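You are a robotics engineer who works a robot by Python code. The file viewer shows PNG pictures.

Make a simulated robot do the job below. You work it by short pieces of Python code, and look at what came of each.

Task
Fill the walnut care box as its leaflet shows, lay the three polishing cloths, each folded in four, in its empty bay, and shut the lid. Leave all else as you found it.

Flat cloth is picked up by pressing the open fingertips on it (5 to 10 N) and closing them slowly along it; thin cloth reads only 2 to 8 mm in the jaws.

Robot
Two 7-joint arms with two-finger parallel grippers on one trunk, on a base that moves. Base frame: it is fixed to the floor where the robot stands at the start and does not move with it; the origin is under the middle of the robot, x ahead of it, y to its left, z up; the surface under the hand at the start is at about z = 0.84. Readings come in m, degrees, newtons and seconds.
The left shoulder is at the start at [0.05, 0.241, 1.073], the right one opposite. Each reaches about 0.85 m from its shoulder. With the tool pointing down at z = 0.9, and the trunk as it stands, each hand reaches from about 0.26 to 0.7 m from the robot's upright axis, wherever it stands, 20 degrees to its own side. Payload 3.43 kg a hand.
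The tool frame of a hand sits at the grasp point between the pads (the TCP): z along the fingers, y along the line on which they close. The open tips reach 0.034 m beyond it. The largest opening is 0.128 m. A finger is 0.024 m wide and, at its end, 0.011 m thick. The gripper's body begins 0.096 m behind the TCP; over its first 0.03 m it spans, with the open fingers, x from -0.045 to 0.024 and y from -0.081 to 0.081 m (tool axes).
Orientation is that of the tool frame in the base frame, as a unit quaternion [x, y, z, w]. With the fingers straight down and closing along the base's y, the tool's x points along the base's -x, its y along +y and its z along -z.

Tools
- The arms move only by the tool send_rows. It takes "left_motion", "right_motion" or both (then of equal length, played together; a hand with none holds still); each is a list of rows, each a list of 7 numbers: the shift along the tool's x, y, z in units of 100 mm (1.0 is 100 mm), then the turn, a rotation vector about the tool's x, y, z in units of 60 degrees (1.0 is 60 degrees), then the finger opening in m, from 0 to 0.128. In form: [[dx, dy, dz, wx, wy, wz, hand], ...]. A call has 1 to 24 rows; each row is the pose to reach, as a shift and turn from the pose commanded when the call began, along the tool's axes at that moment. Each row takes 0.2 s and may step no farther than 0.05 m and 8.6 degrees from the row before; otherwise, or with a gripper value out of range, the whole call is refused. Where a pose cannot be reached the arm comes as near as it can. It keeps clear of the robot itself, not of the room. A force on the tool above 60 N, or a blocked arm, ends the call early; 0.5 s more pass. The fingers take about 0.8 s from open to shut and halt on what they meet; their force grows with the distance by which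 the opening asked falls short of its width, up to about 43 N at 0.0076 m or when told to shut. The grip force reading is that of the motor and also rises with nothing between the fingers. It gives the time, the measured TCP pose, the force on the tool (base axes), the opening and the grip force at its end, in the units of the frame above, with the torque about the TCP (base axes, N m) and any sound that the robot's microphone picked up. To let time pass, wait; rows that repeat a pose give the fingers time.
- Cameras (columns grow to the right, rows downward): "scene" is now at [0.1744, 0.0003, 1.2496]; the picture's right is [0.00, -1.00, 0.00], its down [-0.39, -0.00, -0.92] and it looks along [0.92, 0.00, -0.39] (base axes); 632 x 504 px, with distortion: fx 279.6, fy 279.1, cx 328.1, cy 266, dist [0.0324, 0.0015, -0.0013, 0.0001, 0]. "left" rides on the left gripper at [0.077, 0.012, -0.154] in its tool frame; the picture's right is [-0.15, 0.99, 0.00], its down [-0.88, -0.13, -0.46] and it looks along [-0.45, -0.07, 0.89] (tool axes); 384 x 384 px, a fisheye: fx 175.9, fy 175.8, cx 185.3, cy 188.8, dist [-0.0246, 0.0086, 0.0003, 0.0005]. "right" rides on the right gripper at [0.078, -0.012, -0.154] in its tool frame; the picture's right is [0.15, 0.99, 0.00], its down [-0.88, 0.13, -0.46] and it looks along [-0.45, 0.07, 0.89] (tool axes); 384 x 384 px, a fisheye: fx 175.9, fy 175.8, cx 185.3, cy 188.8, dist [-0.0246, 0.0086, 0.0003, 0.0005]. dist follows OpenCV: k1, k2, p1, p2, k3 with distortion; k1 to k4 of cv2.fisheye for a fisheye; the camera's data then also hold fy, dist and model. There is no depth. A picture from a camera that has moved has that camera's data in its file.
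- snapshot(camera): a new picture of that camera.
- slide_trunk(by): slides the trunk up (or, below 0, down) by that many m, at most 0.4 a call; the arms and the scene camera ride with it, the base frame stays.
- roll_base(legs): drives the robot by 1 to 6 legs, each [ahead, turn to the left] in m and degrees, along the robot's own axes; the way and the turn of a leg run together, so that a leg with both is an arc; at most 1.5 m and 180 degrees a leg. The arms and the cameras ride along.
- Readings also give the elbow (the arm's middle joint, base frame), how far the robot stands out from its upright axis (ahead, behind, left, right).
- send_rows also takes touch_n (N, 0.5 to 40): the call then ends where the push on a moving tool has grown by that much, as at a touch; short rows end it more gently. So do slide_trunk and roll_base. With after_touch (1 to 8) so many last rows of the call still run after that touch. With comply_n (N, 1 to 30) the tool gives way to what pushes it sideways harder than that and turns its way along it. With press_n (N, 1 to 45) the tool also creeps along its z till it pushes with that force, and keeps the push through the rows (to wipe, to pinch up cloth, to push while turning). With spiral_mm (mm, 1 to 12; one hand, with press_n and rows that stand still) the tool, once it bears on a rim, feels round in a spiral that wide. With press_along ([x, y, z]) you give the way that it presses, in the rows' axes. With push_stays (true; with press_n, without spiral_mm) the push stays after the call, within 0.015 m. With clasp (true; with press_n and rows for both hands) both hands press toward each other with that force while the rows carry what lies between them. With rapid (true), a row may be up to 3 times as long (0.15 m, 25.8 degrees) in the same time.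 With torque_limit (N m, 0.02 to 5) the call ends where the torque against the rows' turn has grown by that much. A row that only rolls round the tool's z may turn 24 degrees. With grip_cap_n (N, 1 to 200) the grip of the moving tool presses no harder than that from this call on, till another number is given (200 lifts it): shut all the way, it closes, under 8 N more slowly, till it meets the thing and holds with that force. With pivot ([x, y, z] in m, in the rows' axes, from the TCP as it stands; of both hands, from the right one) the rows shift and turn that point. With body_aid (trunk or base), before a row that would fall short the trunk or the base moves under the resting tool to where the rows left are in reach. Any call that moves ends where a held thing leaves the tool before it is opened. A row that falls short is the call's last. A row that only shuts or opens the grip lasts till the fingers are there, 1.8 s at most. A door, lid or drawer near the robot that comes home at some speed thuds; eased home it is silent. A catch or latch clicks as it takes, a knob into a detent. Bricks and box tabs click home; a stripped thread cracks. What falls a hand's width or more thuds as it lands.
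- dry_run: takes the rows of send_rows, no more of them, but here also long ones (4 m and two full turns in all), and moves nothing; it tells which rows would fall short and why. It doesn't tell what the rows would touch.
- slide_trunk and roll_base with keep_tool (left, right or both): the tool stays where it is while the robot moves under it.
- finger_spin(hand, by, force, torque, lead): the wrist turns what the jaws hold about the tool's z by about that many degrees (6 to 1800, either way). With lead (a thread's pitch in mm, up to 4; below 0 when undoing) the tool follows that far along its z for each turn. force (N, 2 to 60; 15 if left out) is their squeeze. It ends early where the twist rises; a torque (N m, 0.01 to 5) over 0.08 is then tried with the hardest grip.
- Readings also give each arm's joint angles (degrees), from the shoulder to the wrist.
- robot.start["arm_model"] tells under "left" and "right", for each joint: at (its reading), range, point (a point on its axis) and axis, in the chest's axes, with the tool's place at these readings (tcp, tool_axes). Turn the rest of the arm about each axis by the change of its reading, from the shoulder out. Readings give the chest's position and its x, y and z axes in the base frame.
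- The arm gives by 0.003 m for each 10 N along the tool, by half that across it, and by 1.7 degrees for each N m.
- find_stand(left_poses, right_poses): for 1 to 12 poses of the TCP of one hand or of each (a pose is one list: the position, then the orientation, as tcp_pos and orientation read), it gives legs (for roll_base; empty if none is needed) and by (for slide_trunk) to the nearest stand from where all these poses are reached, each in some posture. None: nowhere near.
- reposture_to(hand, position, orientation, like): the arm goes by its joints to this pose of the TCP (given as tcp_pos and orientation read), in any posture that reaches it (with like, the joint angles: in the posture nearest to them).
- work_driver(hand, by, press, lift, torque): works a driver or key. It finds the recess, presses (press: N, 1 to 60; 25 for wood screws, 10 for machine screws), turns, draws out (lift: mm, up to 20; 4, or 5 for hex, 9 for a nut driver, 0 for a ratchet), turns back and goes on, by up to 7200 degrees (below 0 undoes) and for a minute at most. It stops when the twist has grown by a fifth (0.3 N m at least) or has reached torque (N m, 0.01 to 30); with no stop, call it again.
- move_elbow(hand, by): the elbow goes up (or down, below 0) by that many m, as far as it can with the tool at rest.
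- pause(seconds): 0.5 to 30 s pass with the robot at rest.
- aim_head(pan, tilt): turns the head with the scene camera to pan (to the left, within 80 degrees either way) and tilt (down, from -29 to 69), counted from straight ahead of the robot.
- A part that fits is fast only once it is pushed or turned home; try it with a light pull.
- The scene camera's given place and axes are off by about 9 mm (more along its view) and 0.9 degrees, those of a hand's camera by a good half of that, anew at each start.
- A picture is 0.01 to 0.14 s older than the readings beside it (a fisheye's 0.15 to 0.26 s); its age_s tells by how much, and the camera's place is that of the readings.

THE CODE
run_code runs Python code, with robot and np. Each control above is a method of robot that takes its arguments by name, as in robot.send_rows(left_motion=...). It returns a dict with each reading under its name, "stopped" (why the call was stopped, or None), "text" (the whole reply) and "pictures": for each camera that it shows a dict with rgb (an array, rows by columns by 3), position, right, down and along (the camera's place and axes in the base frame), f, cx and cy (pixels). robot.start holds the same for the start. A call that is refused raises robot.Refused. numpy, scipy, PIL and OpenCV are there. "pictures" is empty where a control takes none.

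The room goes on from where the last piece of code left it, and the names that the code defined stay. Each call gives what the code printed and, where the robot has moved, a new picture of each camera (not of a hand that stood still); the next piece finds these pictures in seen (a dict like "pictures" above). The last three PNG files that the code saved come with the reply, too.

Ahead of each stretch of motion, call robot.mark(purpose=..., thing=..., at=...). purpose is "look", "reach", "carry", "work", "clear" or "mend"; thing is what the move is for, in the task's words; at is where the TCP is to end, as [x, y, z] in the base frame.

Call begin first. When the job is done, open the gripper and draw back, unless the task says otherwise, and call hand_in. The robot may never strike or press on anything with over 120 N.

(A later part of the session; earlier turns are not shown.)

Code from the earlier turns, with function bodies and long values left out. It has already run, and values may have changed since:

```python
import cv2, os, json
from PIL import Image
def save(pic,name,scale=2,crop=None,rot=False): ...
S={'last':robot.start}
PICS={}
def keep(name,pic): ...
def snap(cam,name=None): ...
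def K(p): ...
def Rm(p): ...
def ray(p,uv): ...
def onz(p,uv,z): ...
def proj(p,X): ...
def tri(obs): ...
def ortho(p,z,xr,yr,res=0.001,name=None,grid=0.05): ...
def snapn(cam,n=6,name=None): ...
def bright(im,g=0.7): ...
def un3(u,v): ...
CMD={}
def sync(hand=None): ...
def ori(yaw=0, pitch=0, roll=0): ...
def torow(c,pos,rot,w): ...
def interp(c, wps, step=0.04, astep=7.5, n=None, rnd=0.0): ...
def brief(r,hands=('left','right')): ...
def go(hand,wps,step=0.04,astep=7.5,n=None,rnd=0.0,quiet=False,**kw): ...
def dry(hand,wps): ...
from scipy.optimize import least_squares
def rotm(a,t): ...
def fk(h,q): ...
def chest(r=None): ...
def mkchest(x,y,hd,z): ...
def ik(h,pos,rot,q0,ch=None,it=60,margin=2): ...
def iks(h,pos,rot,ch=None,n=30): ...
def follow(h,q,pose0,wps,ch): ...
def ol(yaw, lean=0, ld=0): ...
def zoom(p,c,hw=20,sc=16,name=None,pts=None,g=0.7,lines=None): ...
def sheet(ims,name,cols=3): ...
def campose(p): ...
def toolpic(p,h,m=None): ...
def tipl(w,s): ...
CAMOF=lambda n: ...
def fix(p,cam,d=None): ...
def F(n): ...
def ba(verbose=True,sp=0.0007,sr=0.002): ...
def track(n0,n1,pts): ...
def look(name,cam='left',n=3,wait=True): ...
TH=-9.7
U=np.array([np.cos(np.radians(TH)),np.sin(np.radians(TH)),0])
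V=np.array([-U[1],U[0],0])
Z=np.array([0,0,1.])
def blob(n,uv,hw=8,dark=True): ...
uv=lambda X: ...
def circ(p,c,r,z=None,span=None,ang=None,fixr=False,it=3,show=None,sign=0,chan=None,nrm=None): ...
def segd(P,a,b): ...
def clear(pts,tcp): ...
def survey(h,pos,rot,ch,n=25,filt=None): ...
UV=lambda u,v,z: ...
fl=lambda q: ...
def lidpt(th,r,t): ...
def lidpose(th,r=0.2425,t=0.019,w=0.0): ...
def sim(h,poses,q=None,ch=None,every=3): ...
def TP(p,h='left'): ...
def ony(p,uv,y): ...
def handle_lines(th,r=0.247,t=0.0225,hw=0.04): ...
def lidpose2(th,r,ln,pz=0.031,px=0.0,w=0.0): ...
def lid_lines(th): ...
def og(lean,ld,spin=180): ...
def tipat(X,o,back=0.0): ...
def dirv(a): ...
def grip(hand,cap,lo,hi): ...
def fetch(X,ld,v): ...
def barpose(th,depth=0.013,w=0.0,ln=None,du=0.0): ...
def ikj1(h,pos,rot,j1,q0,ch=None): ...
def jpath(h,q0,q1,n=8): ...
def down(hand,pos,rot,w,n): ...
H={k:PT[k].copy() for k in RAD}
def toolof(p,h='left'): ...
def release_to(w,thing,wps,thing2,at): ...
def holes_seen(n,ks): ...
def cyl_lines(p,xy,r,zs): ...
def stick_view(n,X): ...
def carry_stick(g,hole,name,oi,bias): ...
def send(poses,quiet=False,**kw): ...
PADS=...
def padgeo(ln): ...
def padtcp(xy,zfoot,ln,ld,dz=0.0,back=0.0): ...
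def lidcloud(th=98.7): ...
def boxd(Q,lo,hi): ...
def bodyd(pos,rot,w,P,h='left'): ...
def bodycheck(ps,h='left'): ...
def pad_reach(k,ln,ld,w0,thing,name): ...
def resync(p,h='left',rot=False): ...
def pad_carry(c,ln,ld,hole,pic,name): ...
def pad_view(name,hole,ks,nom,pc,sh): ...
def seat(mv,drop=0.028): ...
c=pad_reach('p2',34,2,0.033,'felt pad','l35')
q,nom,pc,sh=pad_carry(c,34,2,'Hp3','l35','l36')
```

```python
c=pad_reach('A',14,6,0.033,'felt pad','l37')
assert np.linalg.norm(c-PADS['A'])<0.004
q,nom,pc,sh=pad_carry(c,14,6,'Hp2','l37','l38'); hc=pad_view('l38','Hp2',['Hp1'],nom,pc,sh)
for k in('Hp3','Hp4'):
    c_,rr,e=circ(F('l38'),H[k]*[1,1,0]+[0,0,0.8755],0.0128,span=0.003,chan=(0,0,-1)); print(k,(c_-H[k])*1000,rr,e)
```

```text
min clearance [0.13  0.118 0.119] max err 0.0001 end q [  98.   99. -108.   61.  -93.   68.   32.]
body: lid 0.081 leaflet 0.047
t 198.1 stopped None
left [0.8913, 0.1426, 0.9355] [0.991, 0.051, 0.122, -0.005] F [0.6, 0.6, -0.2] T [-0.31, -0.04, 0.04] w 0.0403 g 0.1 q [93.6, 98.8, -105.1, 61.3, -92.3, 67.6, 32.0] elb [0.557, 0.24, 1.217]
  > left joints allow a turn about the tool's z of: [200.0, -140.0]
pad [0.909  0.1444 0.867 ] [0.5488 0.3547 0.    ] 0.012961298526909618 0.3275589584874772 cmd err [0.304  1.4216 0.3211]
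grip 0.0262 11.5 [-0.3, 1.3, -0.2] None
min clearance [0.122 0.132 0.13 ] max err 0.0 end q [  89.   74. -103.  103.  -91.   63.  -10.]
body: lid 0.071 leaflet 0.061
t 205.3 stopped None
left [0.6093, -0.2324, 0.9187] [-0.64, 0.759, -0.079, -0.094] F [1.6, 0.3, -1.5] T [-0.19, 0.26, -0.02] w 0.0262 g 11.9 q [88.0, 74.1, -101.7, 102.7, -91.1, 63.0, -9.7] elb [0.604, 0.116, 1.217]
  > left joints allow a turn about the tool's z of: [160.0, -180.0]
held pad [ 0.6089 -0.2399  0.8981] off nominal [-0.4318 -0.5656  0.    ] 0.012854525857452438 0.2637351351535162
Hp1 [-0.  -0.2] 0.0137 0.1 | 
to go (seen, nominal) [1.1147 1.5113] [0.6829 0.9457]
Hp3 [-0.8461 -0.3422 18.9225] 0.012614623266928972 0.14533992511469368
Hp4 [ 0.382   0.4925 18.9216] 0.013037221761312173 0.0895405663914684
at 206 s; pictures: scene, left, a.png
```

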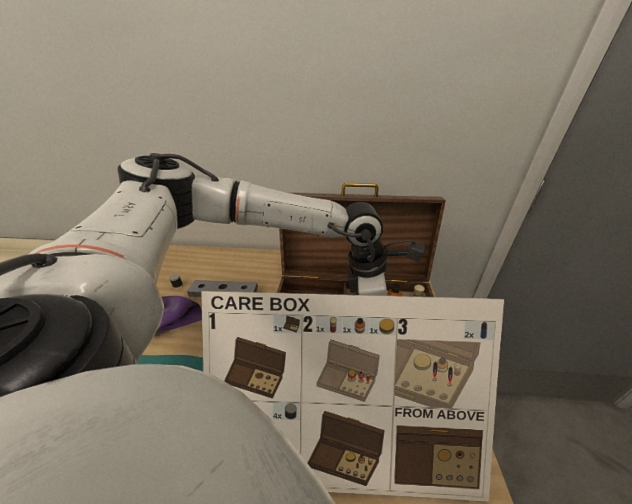

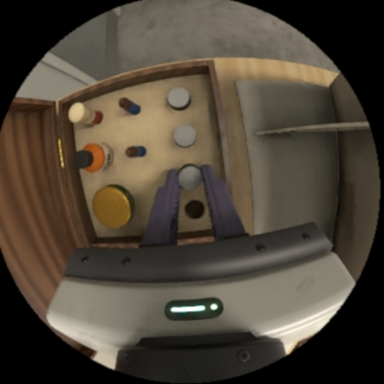

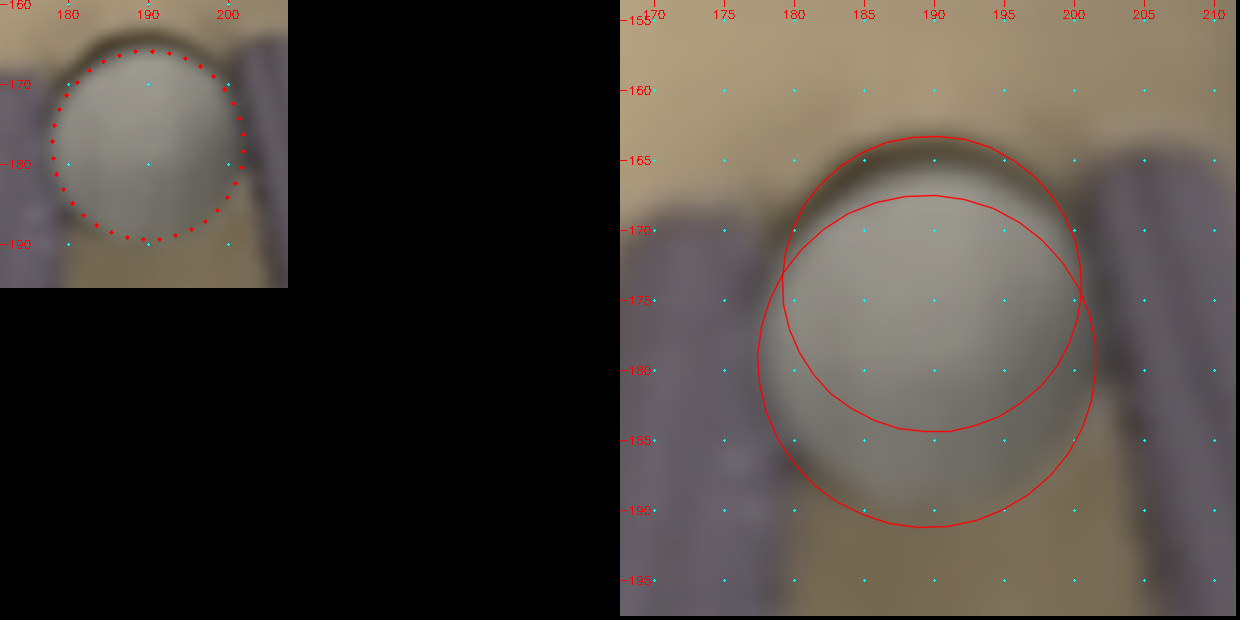

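```python
z0=CMD['left'][0][2]; r=seat([0.001,0.0014]); assert z0-r['left_tcp_pos'][2]>0.018
c=pad_reach('p1',14,18,0.033,'felt pad','l39')
assert np.linalg.norm(c-PADS['p1'])<0.005
q,nom,pc,sh=pad_carry(c,14,18,'Hp1','l39','l40')
ds=[]
for k in('Hp2','Hp3','Hp4'):
    c_,rr,e=circ(F('l40'),H[k]*[1,1,0]+[0,0,0.8755],0.0128,span=0.003,chan=(0,0,-1)); print(k,(c_-H[k])*1000,rr,e)
hc=H['Hp1']+[0,-0.0002,0]; print('to go',(hc-pc)[:2]*1000,(hc-nom)[:2]*1000)
sh.append(zoom(PICS['l40'],proj(q,nom-[0,0,0.02])[0],22,14,lines=cyl_lines(q,hc,0.014,[hc[2]])+cyl_lines(q,hc,0.013,[nom[2]]))); sheet(sh,'a.png',2)
```

```text
t 207.7 stopped stopped in row 6 (left hand): the force on the tool changed by as much as was asked; the commanded pose now lies on the row's line, as far along as the tool got
left [0.6107, -0.2318, 0.8976] [-0.64, 0.759, -0.079, -0.094] F [0.7, 2.2, -1.3] T [-0.43, 0.07, 0.14] w 0.0262 g 11.5 q [88.1, 73.3, -105.5, 101.4, -91.5, 59.2, -10.0] elb [0.605, 0.112, 1.2149]
  > left joints allow a turn about the tool's z of: [160.0, -180.0]
  > stopped in row 6 (left hand): the force on the tool changed by as much as was asked; the commanded pose now lies on the row's line, as far along as the tool got
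went down 0.0215 (seat at about 0.022, rim at 0.009)
min clearance [0.127 0.132 0.125] max err 0.0 end q [ 102.  113. -105.   60.  -99.   71.   29.]
body: lid 0.099 leaflet 0.053
t 212.4 stopped None
left [0.8585, 0.2865, 0.9346] [0.981, 0.155, 0.118, -0.019] F [0.0, -0.2, -0.7] T [0.03, 0.16, -0.18] w 0.041 g 0.0 q [96.5, 112.5, -104.7, 59.4, -94.3, 69.1, 28.7] elb [0.509, 0.296, 1.208]
  > left joints allow a turn about the tool's z of: [200.0, -140.0]
pad [0.8739 0.2931 0.867 ] [-0.6122  1.6011  0.    ] 0.013517974517901724 0.3299093421965378 cmd err [ 0.3988  1.2186 -0.0947]
grip 0.0262 10.6 [-1.6, -0.3, -0.9] None
min clearance [0.136 0.126 0.133] max err 0.0 end q [  89.   83. -104.  107.  -91.   63.  -14.]
body: lid 0.101 leaflet 0.064
t 219.9 stopped None
left [0.6178, -0.1846, 0.9192] [-0.64, 0.759, -0.077, -0.092] F [1.3, 0.3, 0.3] T [-0.33, 0.28, -0.13] w 0.0262 g 10.8 q [84.5, 82.7, -98.1, 107.5, -91.4, 63.9, -13.6] elb [0.593, 0.162, 1.216]
  > left joints allow a turn about the tool's z of: [150.0, -180.0]
held pad [ 0.6176 -0.1919  0.8979] off nominal [-0.509  -0.7461  0.    ] 0.013130413275317191 0.1461889035465436
Hp2 [ 0.528  -0.3037 18.9196] 0.012520030339464389 0.12372982294985864
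Hp3 [-0.6479  0.2474 18.9225] 0.012942672335953248 0.12933824529419952
Hp4 [ 0.5497  0.5863 18.9216] 0.013027937666103634 0.1565539641301223
to go [0.9877 2.0442] [0.4786 1.2982]
at 220 s; pictures: scene, left, a.png
```

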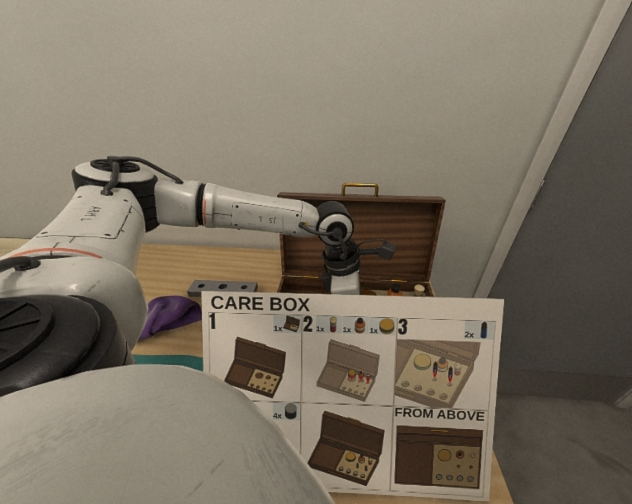

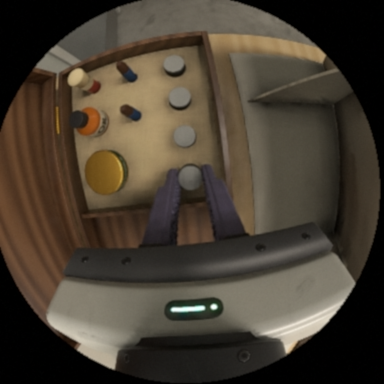

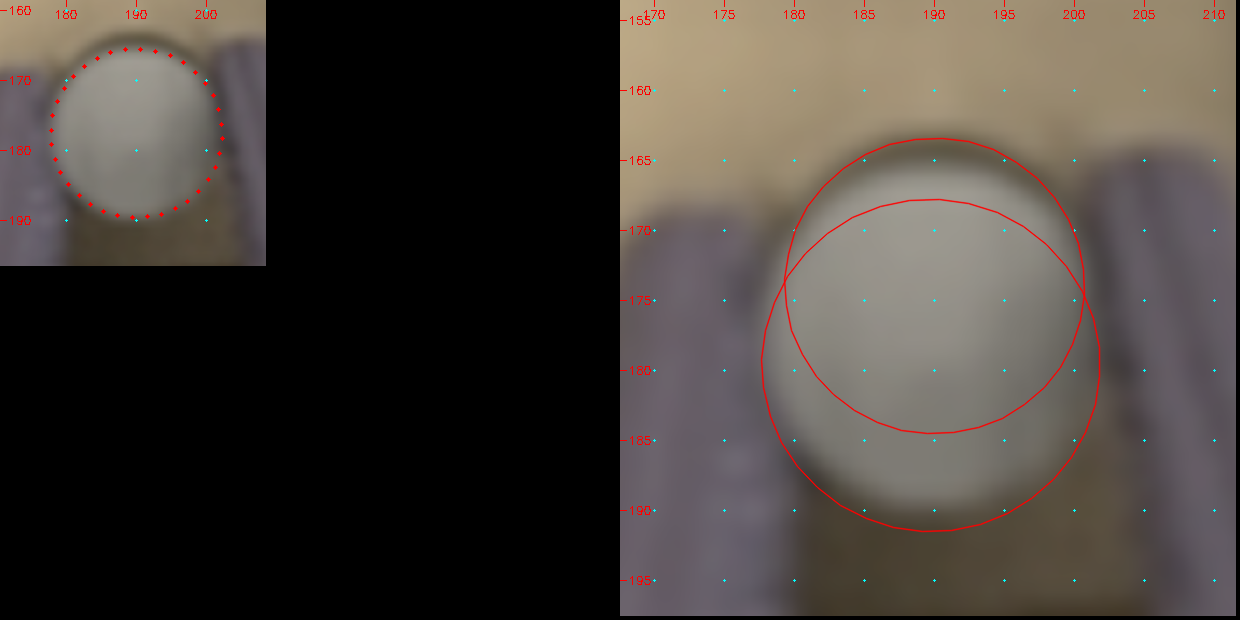

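```python
z0=CMD['left'][0][2]; r=seat([0.0009,0.0019])
def orthoT(p,z,ur,vr,res=0.001,grid=0.05,g=0.8):
    us=np.arange(ur[1],ur[0],-res); vs=np.arange(vr[1],vr[0],-res); Vv,Uu=np.meshgrid(vs,us)
    X=Uu.reshape(-1,1)*U+Vv.reshape(-1,1)*V+Z*z; m=proj(p,X).reshape(Uu.shape+(2,)).astype(np.float32)
    im=bright(cv2.remap(p['rgb'],m[...,0],m[...,1],cv2.INTER_CUBIC),g)
    if grid:
        for u in np.arange(np.ceil(ur[0]/grid-1e-6)*grid,ur[1],grid):
            a=int(round((ur[1]-u)/res)); cv2.putText(im,'%.2f'%u,(2,a+4),0,0.4,(255,0,0),1)
            for v in np.arange(np.ceil(vr[0]/grid-1e-6)*grid,vr[1],grid):
                b=int(round((vr[1]-v)/res)); cv2.drawMarker(im,(b,a),(255,255,0),cv2.MARKER_CROSS,5,1)
        for v in np.arange(np.ceil(vr[0]/grid-1e-6)*grid,vr[1],grid): cv2.putText(im,'%.2f'%v,(int(round((vr[1]-v)/res))-14,12),0,0.4,(255,0,0),1)
    return im
Image.fromarray(orthoT(F('left1'),0.837,(0.28,1.05),(0.08,0.8),0.0008)).save('a.png')
Image.fromarray(orthoT(F('l19'),0.8435,(0.3,0.85),(-0.1,0.5),0.0007)).save('b.png')
```

```text
t 222.3 stopped stopped in row 6 (left hand): the force on the tool changed by as much as was asked; the commanded pose now lies on the row's line, as far along as the tool got
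left [0.6192, -0.1831, 0.8977] [-0.641, 0.758, -0.078, -0.092] F [0.2, -1.1, -2.3] T [-0.08, 0.11, -0.06] w 0.0262 g 10.4 q [86.9, 81.9, -104.8, 106.2, -92.1, 59.5, -13.9] elb [0.595, 0.157, 1.216]
  > left joints allow a turn about the tool's z of: [150.0, -180.0]
  > stopped in row 6 (left hand): the force on the tool changed by as much as was asked; the commanded pose now lies on the row's line, as far along as the tool got
went down 0.0212 (seat at about 0.022, rim at 0.009)
at 222 s; pictures: scene, left, a.png, b.png
```

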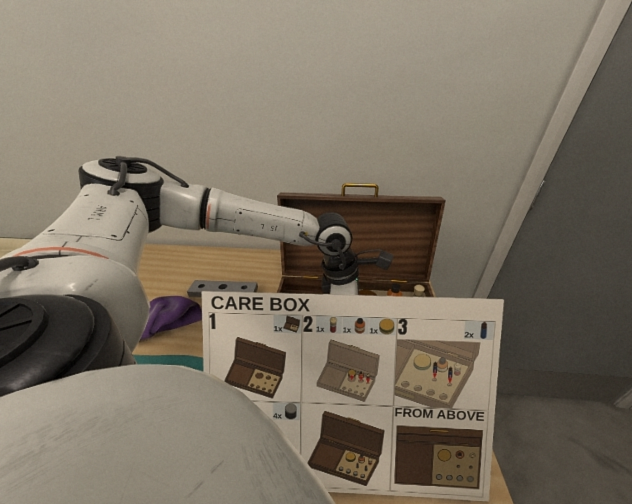

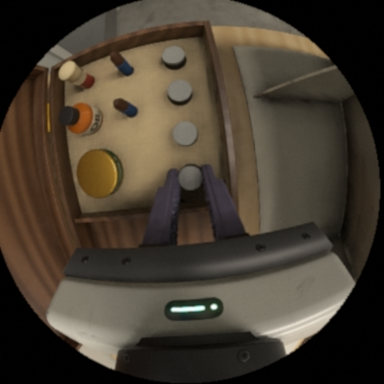

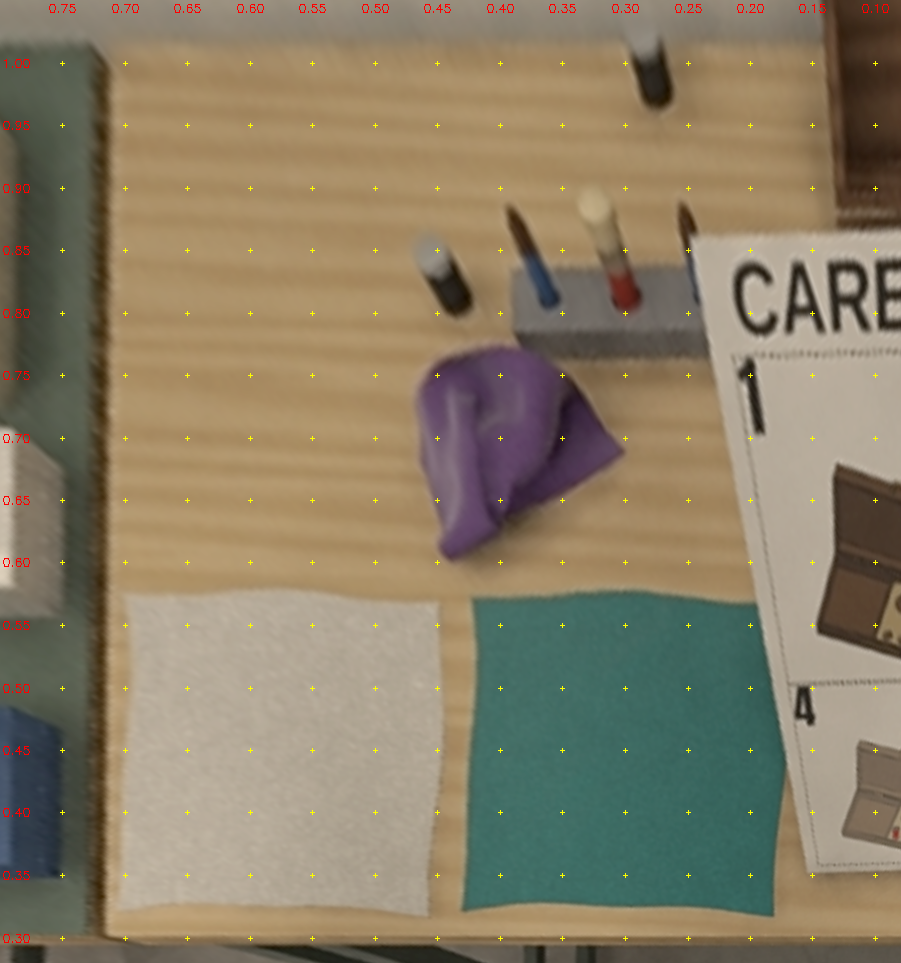

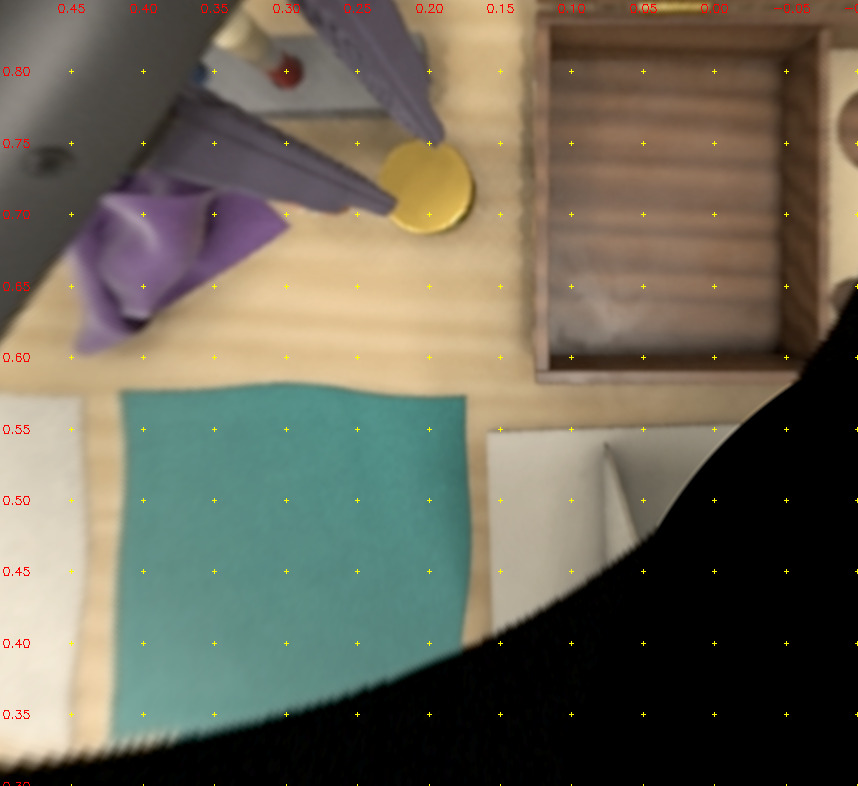

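```python
sheet([ortho(F('l1'),0.0,(-1.2,0.8),(-0.8,1.6),0.004,None,0.4),ortho(F('r1'),0.0,(-1.2,0.8),(-1.2,1.2),0.004,None,0.4)],'a.png',2)
def chT(u,v,rel,z=1.2228): b=UV(u,v,0); return mkchest(b[0],b[1],TH+rel,z)
def near(h,pos,rot,ch,q0):
    q,e,pts=ik(h,pos,rot,q0,ch,it=150); return q,e,pts
for z in(1.2228,1.12):
  ch=chT(0.02,0.52,0,z); print('trunk',z)
  for h,v,yaws in(('left',0.685,(270,90,0)),('right',0.468,(90,-90,0))):
    for yw in yaws:
        s=iks(h,UV(0.34,v,0.87),ol(TH+yw),ch,14); s=sorted(s,key=lambda a:-a[1][3][2])
        print(h,yw,len(s))
        for q,pts in s[::max(1,len(s)//3)][:3]:
            q2,e,p2=ik(h,UV(0.45,v,0.98),ol(TH+yw),q,ch); q3,e3,p3=ik(h,UV(0.56,v,0.875),ol(TH+yw,-10,TH),q2,ch)
            print('   ',q.round(0),uv(pts[3]),pts[3][2].round(2),'|',q2.round(0),round(e,3),'|',q3.round(0),round(e3,3))
```

```text
trunk 1.2228
left 270 4
    [  63.   48.  -86.  128. -114.   88.  170.] (0.27, 0.977) 1.12 | [ 78.  41. -77. 109. -97.  98. 156.] 0.0 | [ 74.  21. -82.  60. -98.  92. 128.] 0.0
    [  62.   48.  -85.  128. -114.   89.  170.] (0.268, 0.977) 1.12 | [ 77.  41. -76. 109. -97.  99. 156.] 0.0 | [ 73.  21. -81.  60. -99.  93. 128.] 0.0
    [  62.   48.  -85.  128. -115.   89.  170.] (0.268, 0.977) 1.12 | [ 77.  41. -76. 109. -97.  99. 156.] 0.0 | [ 73.  21. -81.  60. -99.  93. 128.] 0.0
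left 90 1
    [  29.   36.  -48.  128.   50. -113.  155.] (0.206, 0.933) 1.0 | [  61.   35.  -55.  109.   72. -113.  153.] 0.0 | [  64.   18.  -62.   60.   65. -101.  125.] 0.0
left 0 3
    [  75.   47.  -99.  128. -111.   81.  -97.] (0.286, 0.976) 1.16 | [  89.   42.  -90.  109.  -91.   90. -113.] 0.0 | [  79.   21.  -93.   60.  -89.   87. -142.] 0.0
    [ 47.  45. -69. 128.  60. -99.  75.] (0.245, 0.968) 1.07 | [  65.   37.  -60.  109.   75. -109.   64.] 0.0 | [ 66.  19. -67.  60.  69. -99.  36.] 0.0
    [  28.   36.  -47.  128. -130.  113. -115.] (0.205, 0.933) 1.0 | [  61.   35.  -55.  109. -108.  113. -117.] 0.0 | [  64.   18.  -62.   60. -115.  101. -145.] 0.0
right 90 5
    [  92.   19. -115.  118. -100.   68. -170.] (0.368, 0.193) 1.22 | [ 101.   32. -102.  110.  -94.   83. -170.] 0.146 | [ 114.   28. -130.   94.  -99.   59. -170.] 0.326
    [ 70.  25. -94. 118.  69. -88.   4.] (0.343, 0.168) 1.12 | [ 83.  22. -83. 100.  85. -95. -13.] 0.0 | [ 76.   4. -87.  47.  85. -90. -47.] 0.0
    [ 61.  24. -84. 118.  63. -96.   0.] (0.324, 0.169) 1.08 | [  75.   20.  -73.  100.   78. -103.  -14.] 0.0 | [ 73.   3. -77.  47.  76. -94. -48.] 0.0
right -90 4
    [ 122.   -6. -145.  118.  -74.   27.    7.] (0.339, 0.325) 1.37 | [ 124.    8. -133.  100.  -55.   54.  -24.] 0.0 | [  94.   -2. -132.   47.  -49.   71.  -53.] 0.0
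    [  92.   19. -115.  118.   80.  -68. -170.] (0.368, 0.193) 1.22 | [ 100.   32. -102.  110.   86.  -83. -170.] 0.146 | [ 118.   18. -141.   93.   92.  -48. -170.] 0.276
    [  62.   25.  -86.  118. -116.   95.    1.] (0.328, 0.168) 1.09 | [  76.   21.  -75.  100. -101.  102.  -14.] 0.0 | [  73.    3.  -79.   47. -102.   93.  -47.] 0.0
right 0 5
    [ 122.   -6. -145.  118.  -74.   27.  -83.] (0.339, 0.325) 1.37 | [ 124.    8. -133.  100.  -55.   54. -114.] 0.0 | [  94.   -2. -132.   47.  -49.   71. -143.] 0.0
    [ 75.  24. -99. 118.  71. -83.  96.] (0.351, 0.17) 1.15 | [ 88.  22. -89. 100.  88. -91.  77.] 0.0 | [ 78.   4. -92.  47.  90. -88.  43.] 0.0
    [  75.   24.  -99.  118. -109.   84.  -84.] (0.35, 0.17) 1.15 | [  88.   22.  -88.  100.  -92.   91. -103.] 0.0 | [  78.    4.  -92.   47.  -90.   88. -137.] 0.0
trunk 1.12
left 270 5
    [ 137.   27. -145.  133.  109.  -44.  -13.] (0.274, 0.89) 1.32 | [ 139.   28. -135.  106.  129.  -67.  -38.] 0.0 | [ 111.   15. -135.   65.  133.  -75.  -58.] 0.0
    [ 137.   27. -145.  133.  109.  -45.  -13.] (0.274, 0.891) 1.31 | [ 139.   29. -135.  106.  129.  -67.  -38.] 0.0 | [ 111.   15. -135.   65.  133.  -75.  -58.] 0.0
    [-64. 137.  59. 133.  96. -68.  -7.] (0.288, 0.96) 1.22 | [-57. 142.  67. 106. 114. -82. -29.] 0.0 | [-64. 145.  53.  90. 119. -69. -48.] 0.074
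left 90 7
    [-51. 145.  44. 133. -78.  55.  -9.] (0.282, 0.927) 1.27 | [-51. 145.  58. 106. -61.  76. -32.] 0.0 | [-64. 145.  53.  90. -61.  69. -48.] 0.074
    [ 109.   46. -113.  133.  -87.   74.   -6.] (0.29, 0.97) 1.19 | [ 117.   40. -106.  106.  -70.   86.  -27.] 0.0 | [  99.   22. -109.   65.  -69.   87.  -51.] 0.0
    [ 73.  48. -75. 133. -97.  99.  -7.] (0.285, 0.977) 1.06 | [ 87.  38. -69. 106. -87. 109. -22.] 0.0 | [ 81.  23. -76.  65. -95. 103. -49.] 0.0
left 0 8
    [-51. 145.  44. 133. 102. -55.  81.] (0.282, 0.927) 1.27 | [-50. 145.  58. 106. 119. -76.  58.] 0.0 | [-64. 145.  53.  90. 119. -69.  42.] 0.074
    [-51. 145.  44. 133. 102. -55.  81.] (0.282, 0.927) 1.27 | [-50. 145.  58. 106. 119. -76.  58.] 0.0 | [-64. 145.  53.  90. 119. -69.  42.] 0.074
    [ 104.   47. -109.  133.  -88.   78.  -96.] (0.29, 0.974) 1.17 | [ 113.   40. -101.  106.  -72.   89. -116.] 0.0 | [  97.   23. -106.   65.  -72.   89. -140.] 0.0
right 90 0
right -90 1
    [ 137.    2. -137.  122.  127.  -37.  170.] (0.291, 0.283) 1.34 | [ 136.   10. -130.   97.  137.  -65.  148.] 0.0 | [ 107.   -1. -133.   53.  139.  -78.  127.] 0.0
right 0 3
    [ 87.  25. -90. 122. -93.  90. -82.] (0.36, 0.168) 1.11 | [  98.   21.  -82.   97.  -81.  100. -103.] 0.0 | [  88.    6.  -88.   53.  -85.   97. -133.] 0.0
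    [  66.   21.  -70.  122. -104.  111.  -86.] (0.343, 0.185) 1.0 | [  85.   18.  -66.   97.  -93.  113. -103.] 0.0 | [  81.    5.  -73.   53. -100.  104. -133.] 0.0
    [  65.   21.  -69.  122.   75. -112.   94.] (0.341, 0.187) 1.0 | [  85.   18.  -66.   97.   87. -113.   77.] 0.0 | [  81.    5.  -73.   53.   80. -104.   47.] 0.0
at 222 s; pictures: a.png
```

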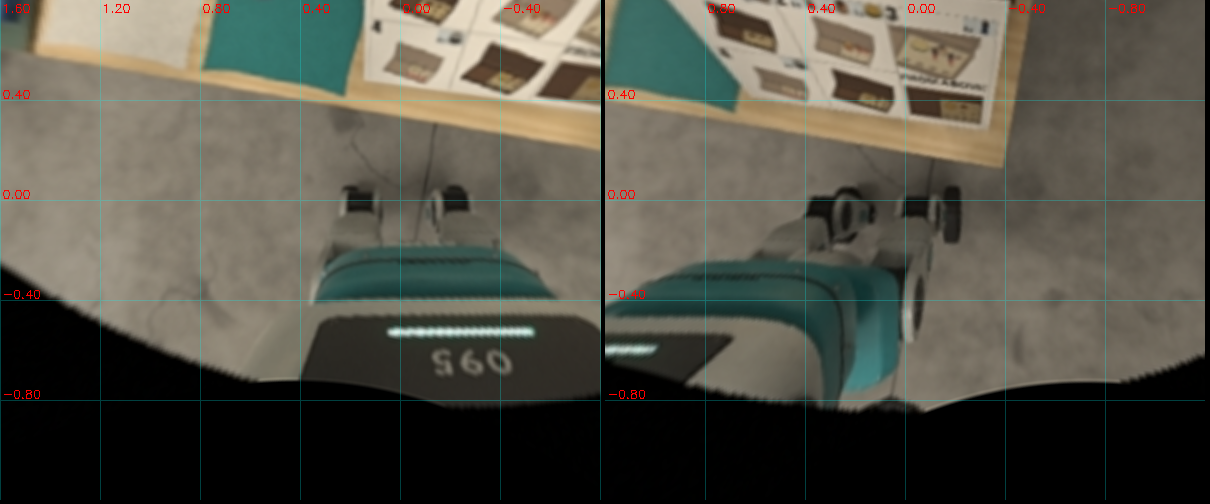

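```python
c0=CMD['left'][0].copy()
robot.mark(purpose='clear',thing='felt pad',at=[0.60,-0.16,1.19])
go('left',[(None,None,0.033)],n=1,quiet=True)
ps=interp(CMD['left'],[(c0+[0,0,0.04],None),([0.62,-0.17,1.08],ol(TH+90,8,TH-60),0.04),([0.60,-0.16,1.19],ol(TH+75,16,TH-30))],rnd=0.9); q=sim('left',ps,every=3); bodycheck(ps)
r=send({'left':ps})
p=look('l41'); Image.fromarray(orthoT(F('l41'),0.875,(0.55,0.85),(-0.3,0.15),0.0005)).save('a.png')
```

```text
0 [ 0.62  -0.182  0.935] [  91.   84. -102.  108.  -90.   65.  -14.] 0.0 [0.59 0.17 1.22] [0.138 0.13  0.133]
3 [ 0.62  -0.173  1.045] [102.  83. -93. 110. -87.  89. -10.] 0.0 [0.59 0.16 1.24] [0.146 0.165 0.128]
6 [ 0.607 -0.163  1.154] [114.  79. -85. 113. -85. 106. -14.] 0.0 [0.6  0.15 1.26] [0.155 0.189 0.127]
7 [ 0.6  -0.16  1.19] [117.  77. -83. 113. -84. 110. -17.] 0.0 [0.6  0.14 1.27] [0.16  0.195 0.14 ]
min clearance [0.138 0.13  0.124] max err 0.0 end q [117.  77. -83. 113. -84. 110. -17.]
body: lid 0.139 leaflet 0.059
t 225.1 stopped None
left [0.5986, -0.1595, 1.1896] [-0.535, 0.833, -0.135, 0.043] F [2.2, 0.3, -0.4] T [-0.24, 0.38, -0.27] w 0.041 g 0.0 q [116.2, 76.9, -81.2, 114.1, -84.5, 110.4, -16.3] elb [0.597, 0.14, 1.268]
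  > left joints allow a turn about the tool's z of: [150.0, -180.0]
at 226 s; pictures: scene, left, a.png
```

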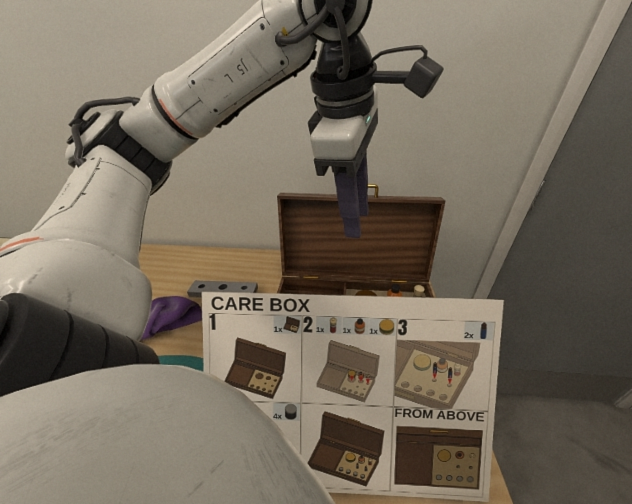

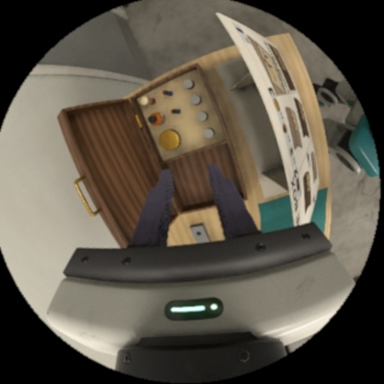

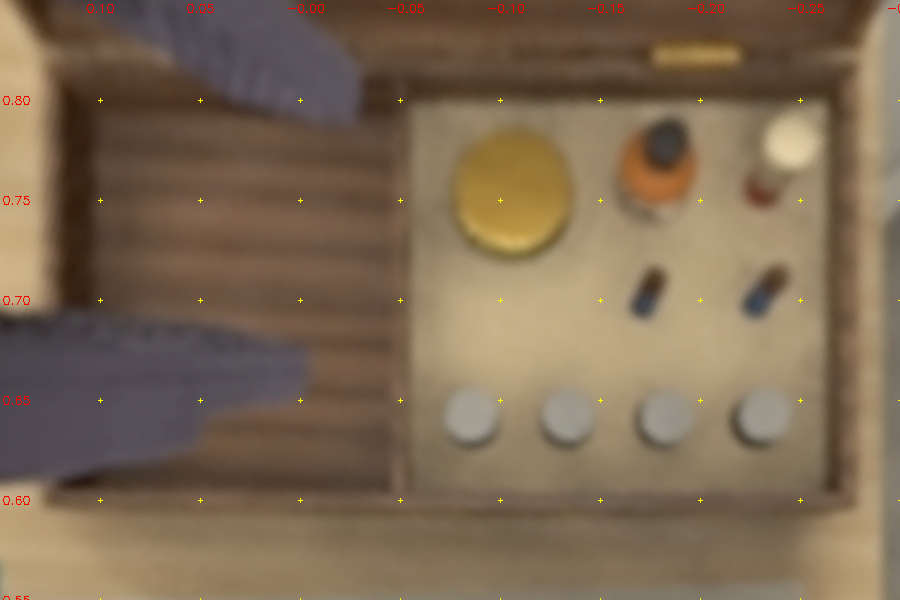

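```python
def drive_sim(x,y,h,legs):
    for d,t in legs:
        n=50
        for i in range(n): h+=t/n/2; x+=d/n*np.cos(np.radians(h)); y+=d/n*np.sin(np.radians(h)); h+=t/n/2
    return x,y,h
def base_now():
    cp,cR=chest(); return cp[0],cp[1],np.degrees(np.arctan2(cR[1,0],cR[0,0]))
b=base_now(); tg=UV(0.04,0.42,0)
s=least_squares(lambda x:np.array(drive_sim(*b,[[x[0],0],[0,x[1]],[x[2],TH-b[2]-x[1]]])[:2]+(0.001*(x[1]-80),))-[tg[0],tg[1],0],[-0.4,80,0.25]).x
LEGS=[[round(s[0],3),0],[0,round(s[1],1)],[round(s[2],3),round(TH-b[2]-s[1],1)]]; print(b,LEGS,drive_sim(*b,LEGS[:2]))
ch=chT(0.04,0.42,0)
q0=np.array(S['last']['right_joint angles'])
tpos=UV(0.36,0.40,1.02)
q1,e=ikj1('right',tpos,ol(TH+90),95,[95,25,-95,115,85,-90,0],ch); print(q1.round(0),e)
for s_ in np.linspace(0,1,11):
    t,Rr,pts,_=fk('right',q0+(q1-q0)*s_); P_=pts@ch[1].T+ch[0]; tw=ch[1]@t+ch[0]; print(t.round(2),uv(tw),round(tw[2],2),'elbow',pts[3].round(2),np.array(clear(P_,tw)))
```

```text
(np.float64(0.0607), np.float64(-0.0002), np.float64(-61.89482134688527)) [[np.float64(-0.441), 0], [0, np.float64(80.0)], [np.float64(0.26), np.float64(-27.8)]] (np.float64(-0.1470513999805149), np.float64(0.38879917198644004), np.float64(18.10517865311465))
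[ 95.  18. -88. 118.  96. -91.   9.] 2.926518446026808e-14
[ 0.41 -0.31  0.14] (0.449, 0.11) 1.37 elbow [ 0.16 -0.4   0.24] [0.416 0.468 0.27 ]
[ 0.43 -0.33  0.16] (0.472, 0.088) 1.38 elbow [ 0.1  -0.46  0.22] [0.416 0.471 0.278]
[ 0.46 -0.36  0.19] (0.499, 0.057) 1.41 elbow [ 0.06 -0.5   0.17] [0.416 0.44  0.31 ]
[ 0.49 -0.42  0.22] (0.529, 0.004) 1.44 elbow [ 0.05 -0.54  0.1 ] [0.416 0.37  0.338]
[ 0.53 -0.47  0.21] (0.571, -0.05) 1.43 elbow [ 0.06 -0.55  0.03] [0.416 0.281 0.279]
[ 0.59 -0.48  0.15] (0.632, -0.056) 1.37 elbow [ 0.09 -0.55 -0.03] [0.372 0.198 0.198]
[ 0.65 -0.39  0.06] (0.693, 0.029) 1.28 elbow [ 0.15 -0.53 -0.07] [0.304 0.146 0.145]
[ 0.66 -0.23 -0.02] (0.7, 0.194) 1.2 elbow [ 0.22 -0.49 -0.08] [0.241 0.131 0.132]
[ 0.58 -0.06 -0.09] (0.619, 0.361) 1.14 elbow [ 0.28 -0.44 -0.06] [0.193 0.141 0.152]
[ 0.44  0.02 -0.16] (0.48, 0.442) 1.07 elbow [ 0.32 -0.38 -0.03] [0.17  0.164 0.231]
[ 0.32 -0.02 -0.2 ] (0.36, 0.4) 1.02 elbow [ 0.35 -0.32  0.03] [0.186 0.186 0.256]
at 226 s; pictures: none, as the robot has not moved
```

```python
cp,cR=chest(); hd=base_now()[2]
tpos=cp*[1,1,0]+cR@[0.39,-0.14,0]+Z*1.13; trot=ol(hd+90,10,hd)
q1,e=ikj1('right',tpos,trot,110,[110,25,-95,115,100,-90,0]); print(q1.round(0),e)
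robot.mark(purpose='reach',thing='white polishing cloth',at=UV(0.34,0.468,0.87).tolist())
r=robot.reposture_to(hand='right',position=tpos.tolist(),orientation=trot.as_quat().tolist(),like=q1.tolist()); S['last']=r; sync(); brief(r,['right'])
```

```text
[110.  41. -85. 119. 102. -96. -11.] 4.4209169475528625e-12
t 233.4 stopped None
right [0.1207, -0.4098, 1.1303] [-0.241, 0.967, -0.085, 0.02] F [0.6, 1.7, 0.6] T [-0.25, 0.02, -0.13] w 0.1281 g 0.1 q [108.2, 40.6, -82.6, 119.0, 101.6, -98.2, -10.3] elb [-0.182, -0.453, 1.305]
at 233 s; pictures: scene, right
```

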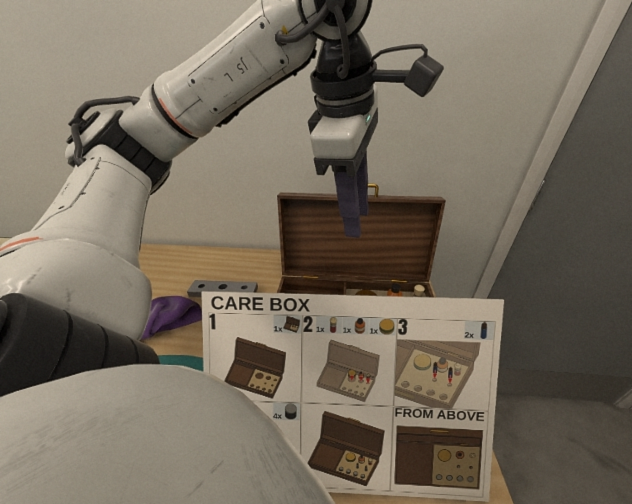

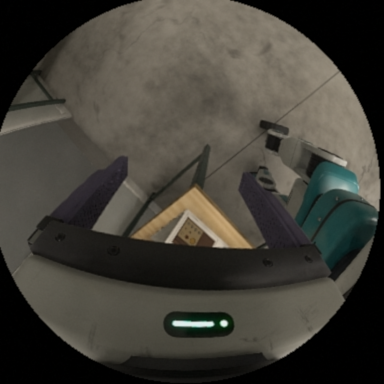

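```python
r=robot.roll_base(legs=[[float(a),float(b)] for a,b in LEGS]); S['last']=r; print(r['robot x, y, heading'],r['chest position'],r['stopped'],uv(r['chest position']),base_now()[2]-TH)
r=robot.aim_head(pan=10,tilt=55); S['last']=r; sync(); brief(r)
p=snapn('scene',4,'s42'); keep('l42',snapn('left',3)); keep('r42',snapn('right',3))
Image.fromarray(orthoT(F('s42'),0.837,(0.28,0.9),(0.1,0.8),0.0007)).save('a.png')
```

```text
[0.1111, 0.4022, -10.5] [0.1089, 0.4039, 1.225] None (0.039, 0.416) -0.6345641326049734
t 242.8 stopped None
left [0.5682, 0.7265, 1.1895] [0.844, -0.518, 0.102, -0.097] F [-0.9, -0.2, -0.2] T [-0.21, -0.31, -0.01] w 0.041 g 0.0 q [116.4, 76.8, -81.4, 113.8, -84.3, 110.6, -16.3] elb [0.333, 0.911, 1.268]
right [0.4674, 0.1964, 1.13] [-0.637, 0.766, -0.068, 0.055] F [-0.4, 0.6, -1.1] T [-0.17, -0.08, -0.03] w 0.1281 g 0.0 q [108.0, 40.5, -82.5, 119.0, 101.6, -98.3, -10.2] elb [0.313, -0.068, 1.304]
at 243 s; pictures: scene, right, left, a.png
```

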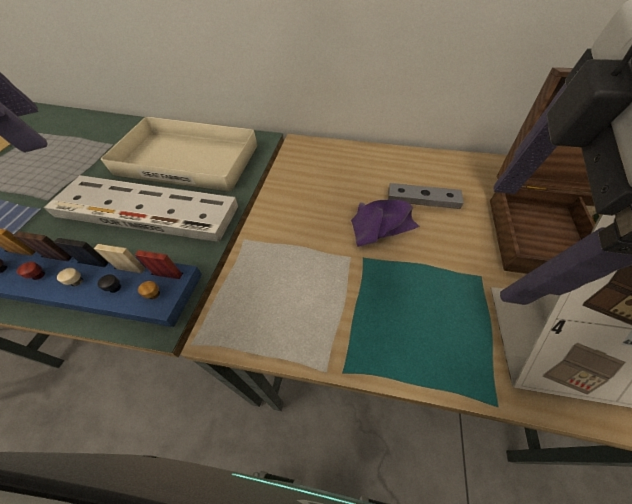

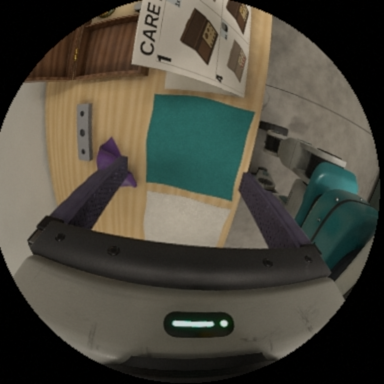

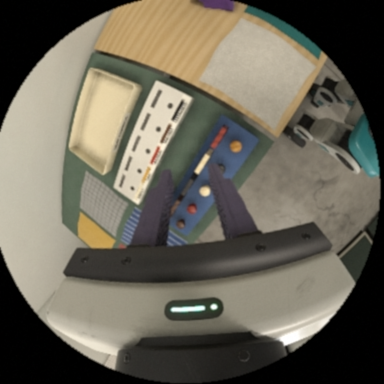

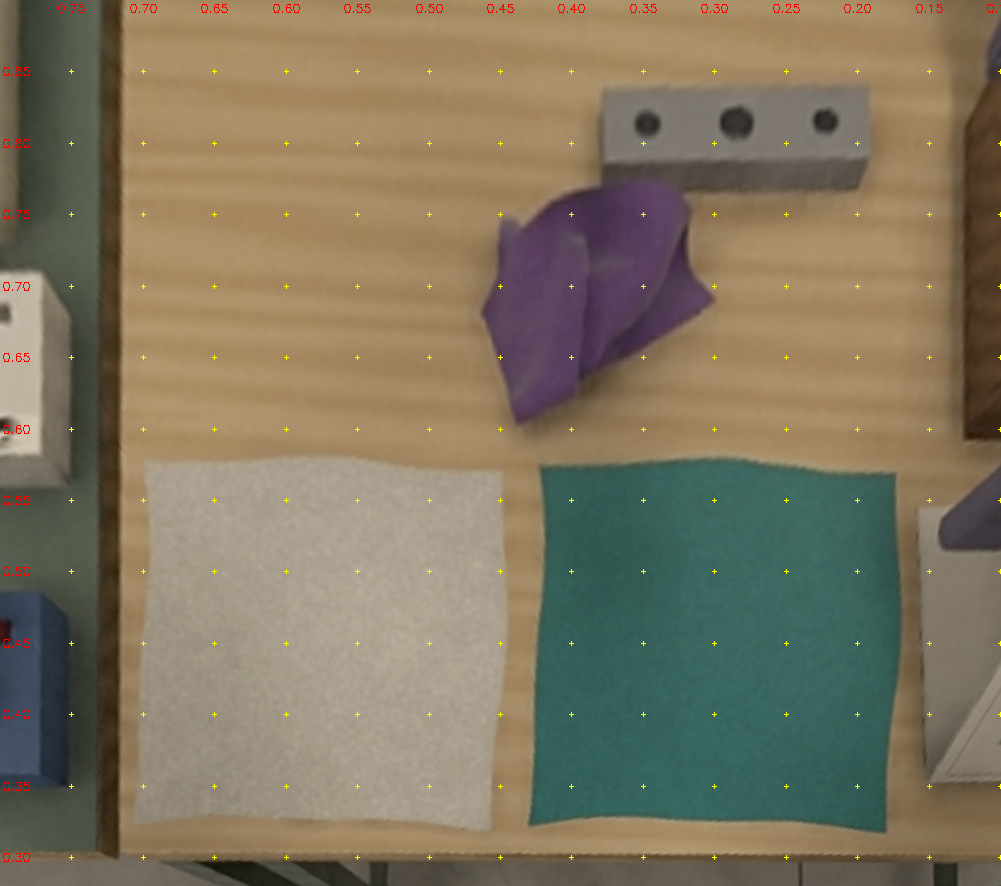

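```python
def two(wl,wr,step=0.04,astep=7.5,rnd=0.0,n=None):
    n=n or max(len(interp(CMD['left'],wl,step,astep)),len(interp(CMD['right'],wr,step,astep)))
    return {'left':interp(CMD['left'],wl,step,astep,n,rnd),'right':interp(CMD['right'],wr,step,astep,n,rnd)}
def chk(d,every=0):
    for h,ps in d.items(): print(h,end=' '); sim(h,ps,every=every); bodycheck(ps,h)
def dry2(d):
    n=len(next(iter(d.values()))); idx=np.unique(np.linspace(0,n-1,min(n,24)).astype(int))
    print(robot.dry_run(**{h+'_motion':[torow(CMD[h],*ps[i]) for i in idx] for h,ps in d.items()})['text'])
OU=ol(TH+90)
pl,pr=UV(0.353,0.687,0.876),UV(0.349,0.476,0.876)
d=two([(pl+[0,0,0.10],OU,0.04),(pl,OU,0.04)],[(pr+[0,0,0.10],OU,0.04),(pr,OU,0.04)],rnd=1.2)
chk(d); dry2(d)
robot.mark(purpose='reach',thing='white polishing cloth',at=pl.tolist())
r=send(d)
keep('l43',snapn('left',2)); keep('r43',snapn('right',2))
```

```text
left min clearance [0.65  0.546 0.531] max err 0.0 end q [  82.   70. -107.  132. -109.   74.  -24.]
body: lid 0.659 leaflet 0.431
right min clearance [0.139 0.139 0.162] max err 0.0 end q [  84.    0. -105.  102.   80.  -76.   13.]
body: lid 0.382 leaflet 0.130
every row is in reach
t 245.2 stopped None
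left [0.463, 0.6171, 0.8761] [-0.644, 0.765, -0.001, -0.001] F [-0.5, 2.3, 1.8] T [-0.47, -0.33, 0.11] w 0.041 g 0.1 q [80.8, 69.9, -106.0, 131.8, -109.2, 73.9, -24.4] elb [0.373, 0.891, 1.201]
right [0.4236, 0.4101, 0.8759] [-0.643, 0.765, 0.001, -0.002] F [-1.1, 2.0, -0.2] T [-0.18, -0.16, 0.12] w 0.0403 g 0.0 q [83.4, 0.6, -105.3, 101.9, 80.4, -76.5, 12.8] elb [0.42, 0.119, 1.185]
  > left joints allow a turn about the tool's z of: [150.0, -200.0]
  > right joints allow a turn about the tool's z of: [180.0, -180.0]
at 245 s; pictures: scene, right, left
```

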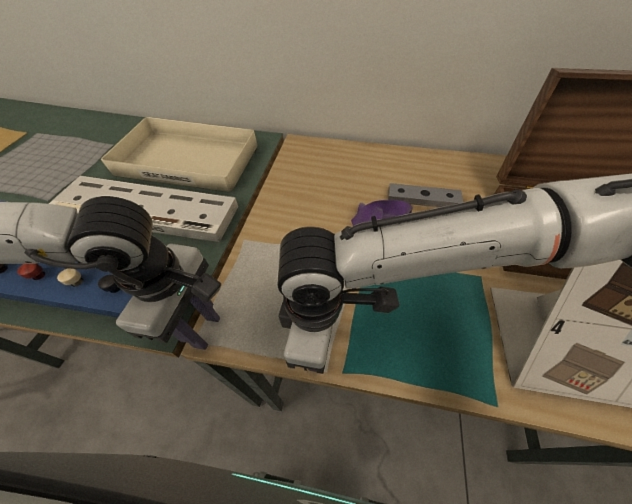

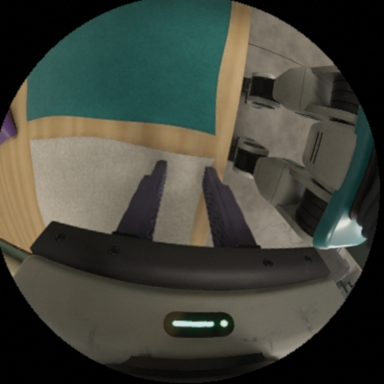

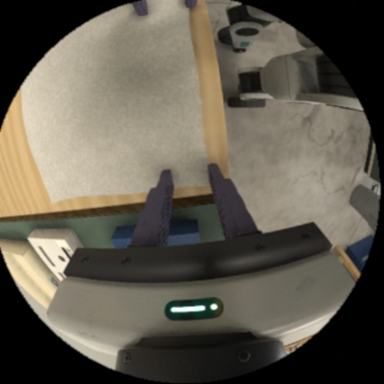

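```python
keep('l43',look('l43')); keep('r43',snapn('right',3))
def foot(n,h,w,z=0.837):
    tp,tr=toolof(PICS[n],h); L=[]
    for s in(-1,1):
        P_=tp+tr.apply([[x,s*y,0.034] for x,y in[(.012,w/2),(-.012,w/2),(-.012,w/2+.011),(.012,w/2+.011),(.012,w/2)]]); P_[:,2]=z; L.append(proj(F(n),P_))
    return L
sheet([zoom(PICS['l43'],(190,175),45,8,lines=foot('l43','left',0.041)),zoom(PICS['r43'],(186,170),45,8,lines=foot('r43','right',0.0403))],'a.png',2)
sheet([orthoT(F('l43'),0.837,(0.28,0.62),(0.42,0.74),0.0006),orthoT(F('r43'),0.837,(0.28,0.62),(0.30,0.62),0.0006)],'b.png',2)
```

```text
at 246 s; pictures: scene, left, a.png, b.png
```

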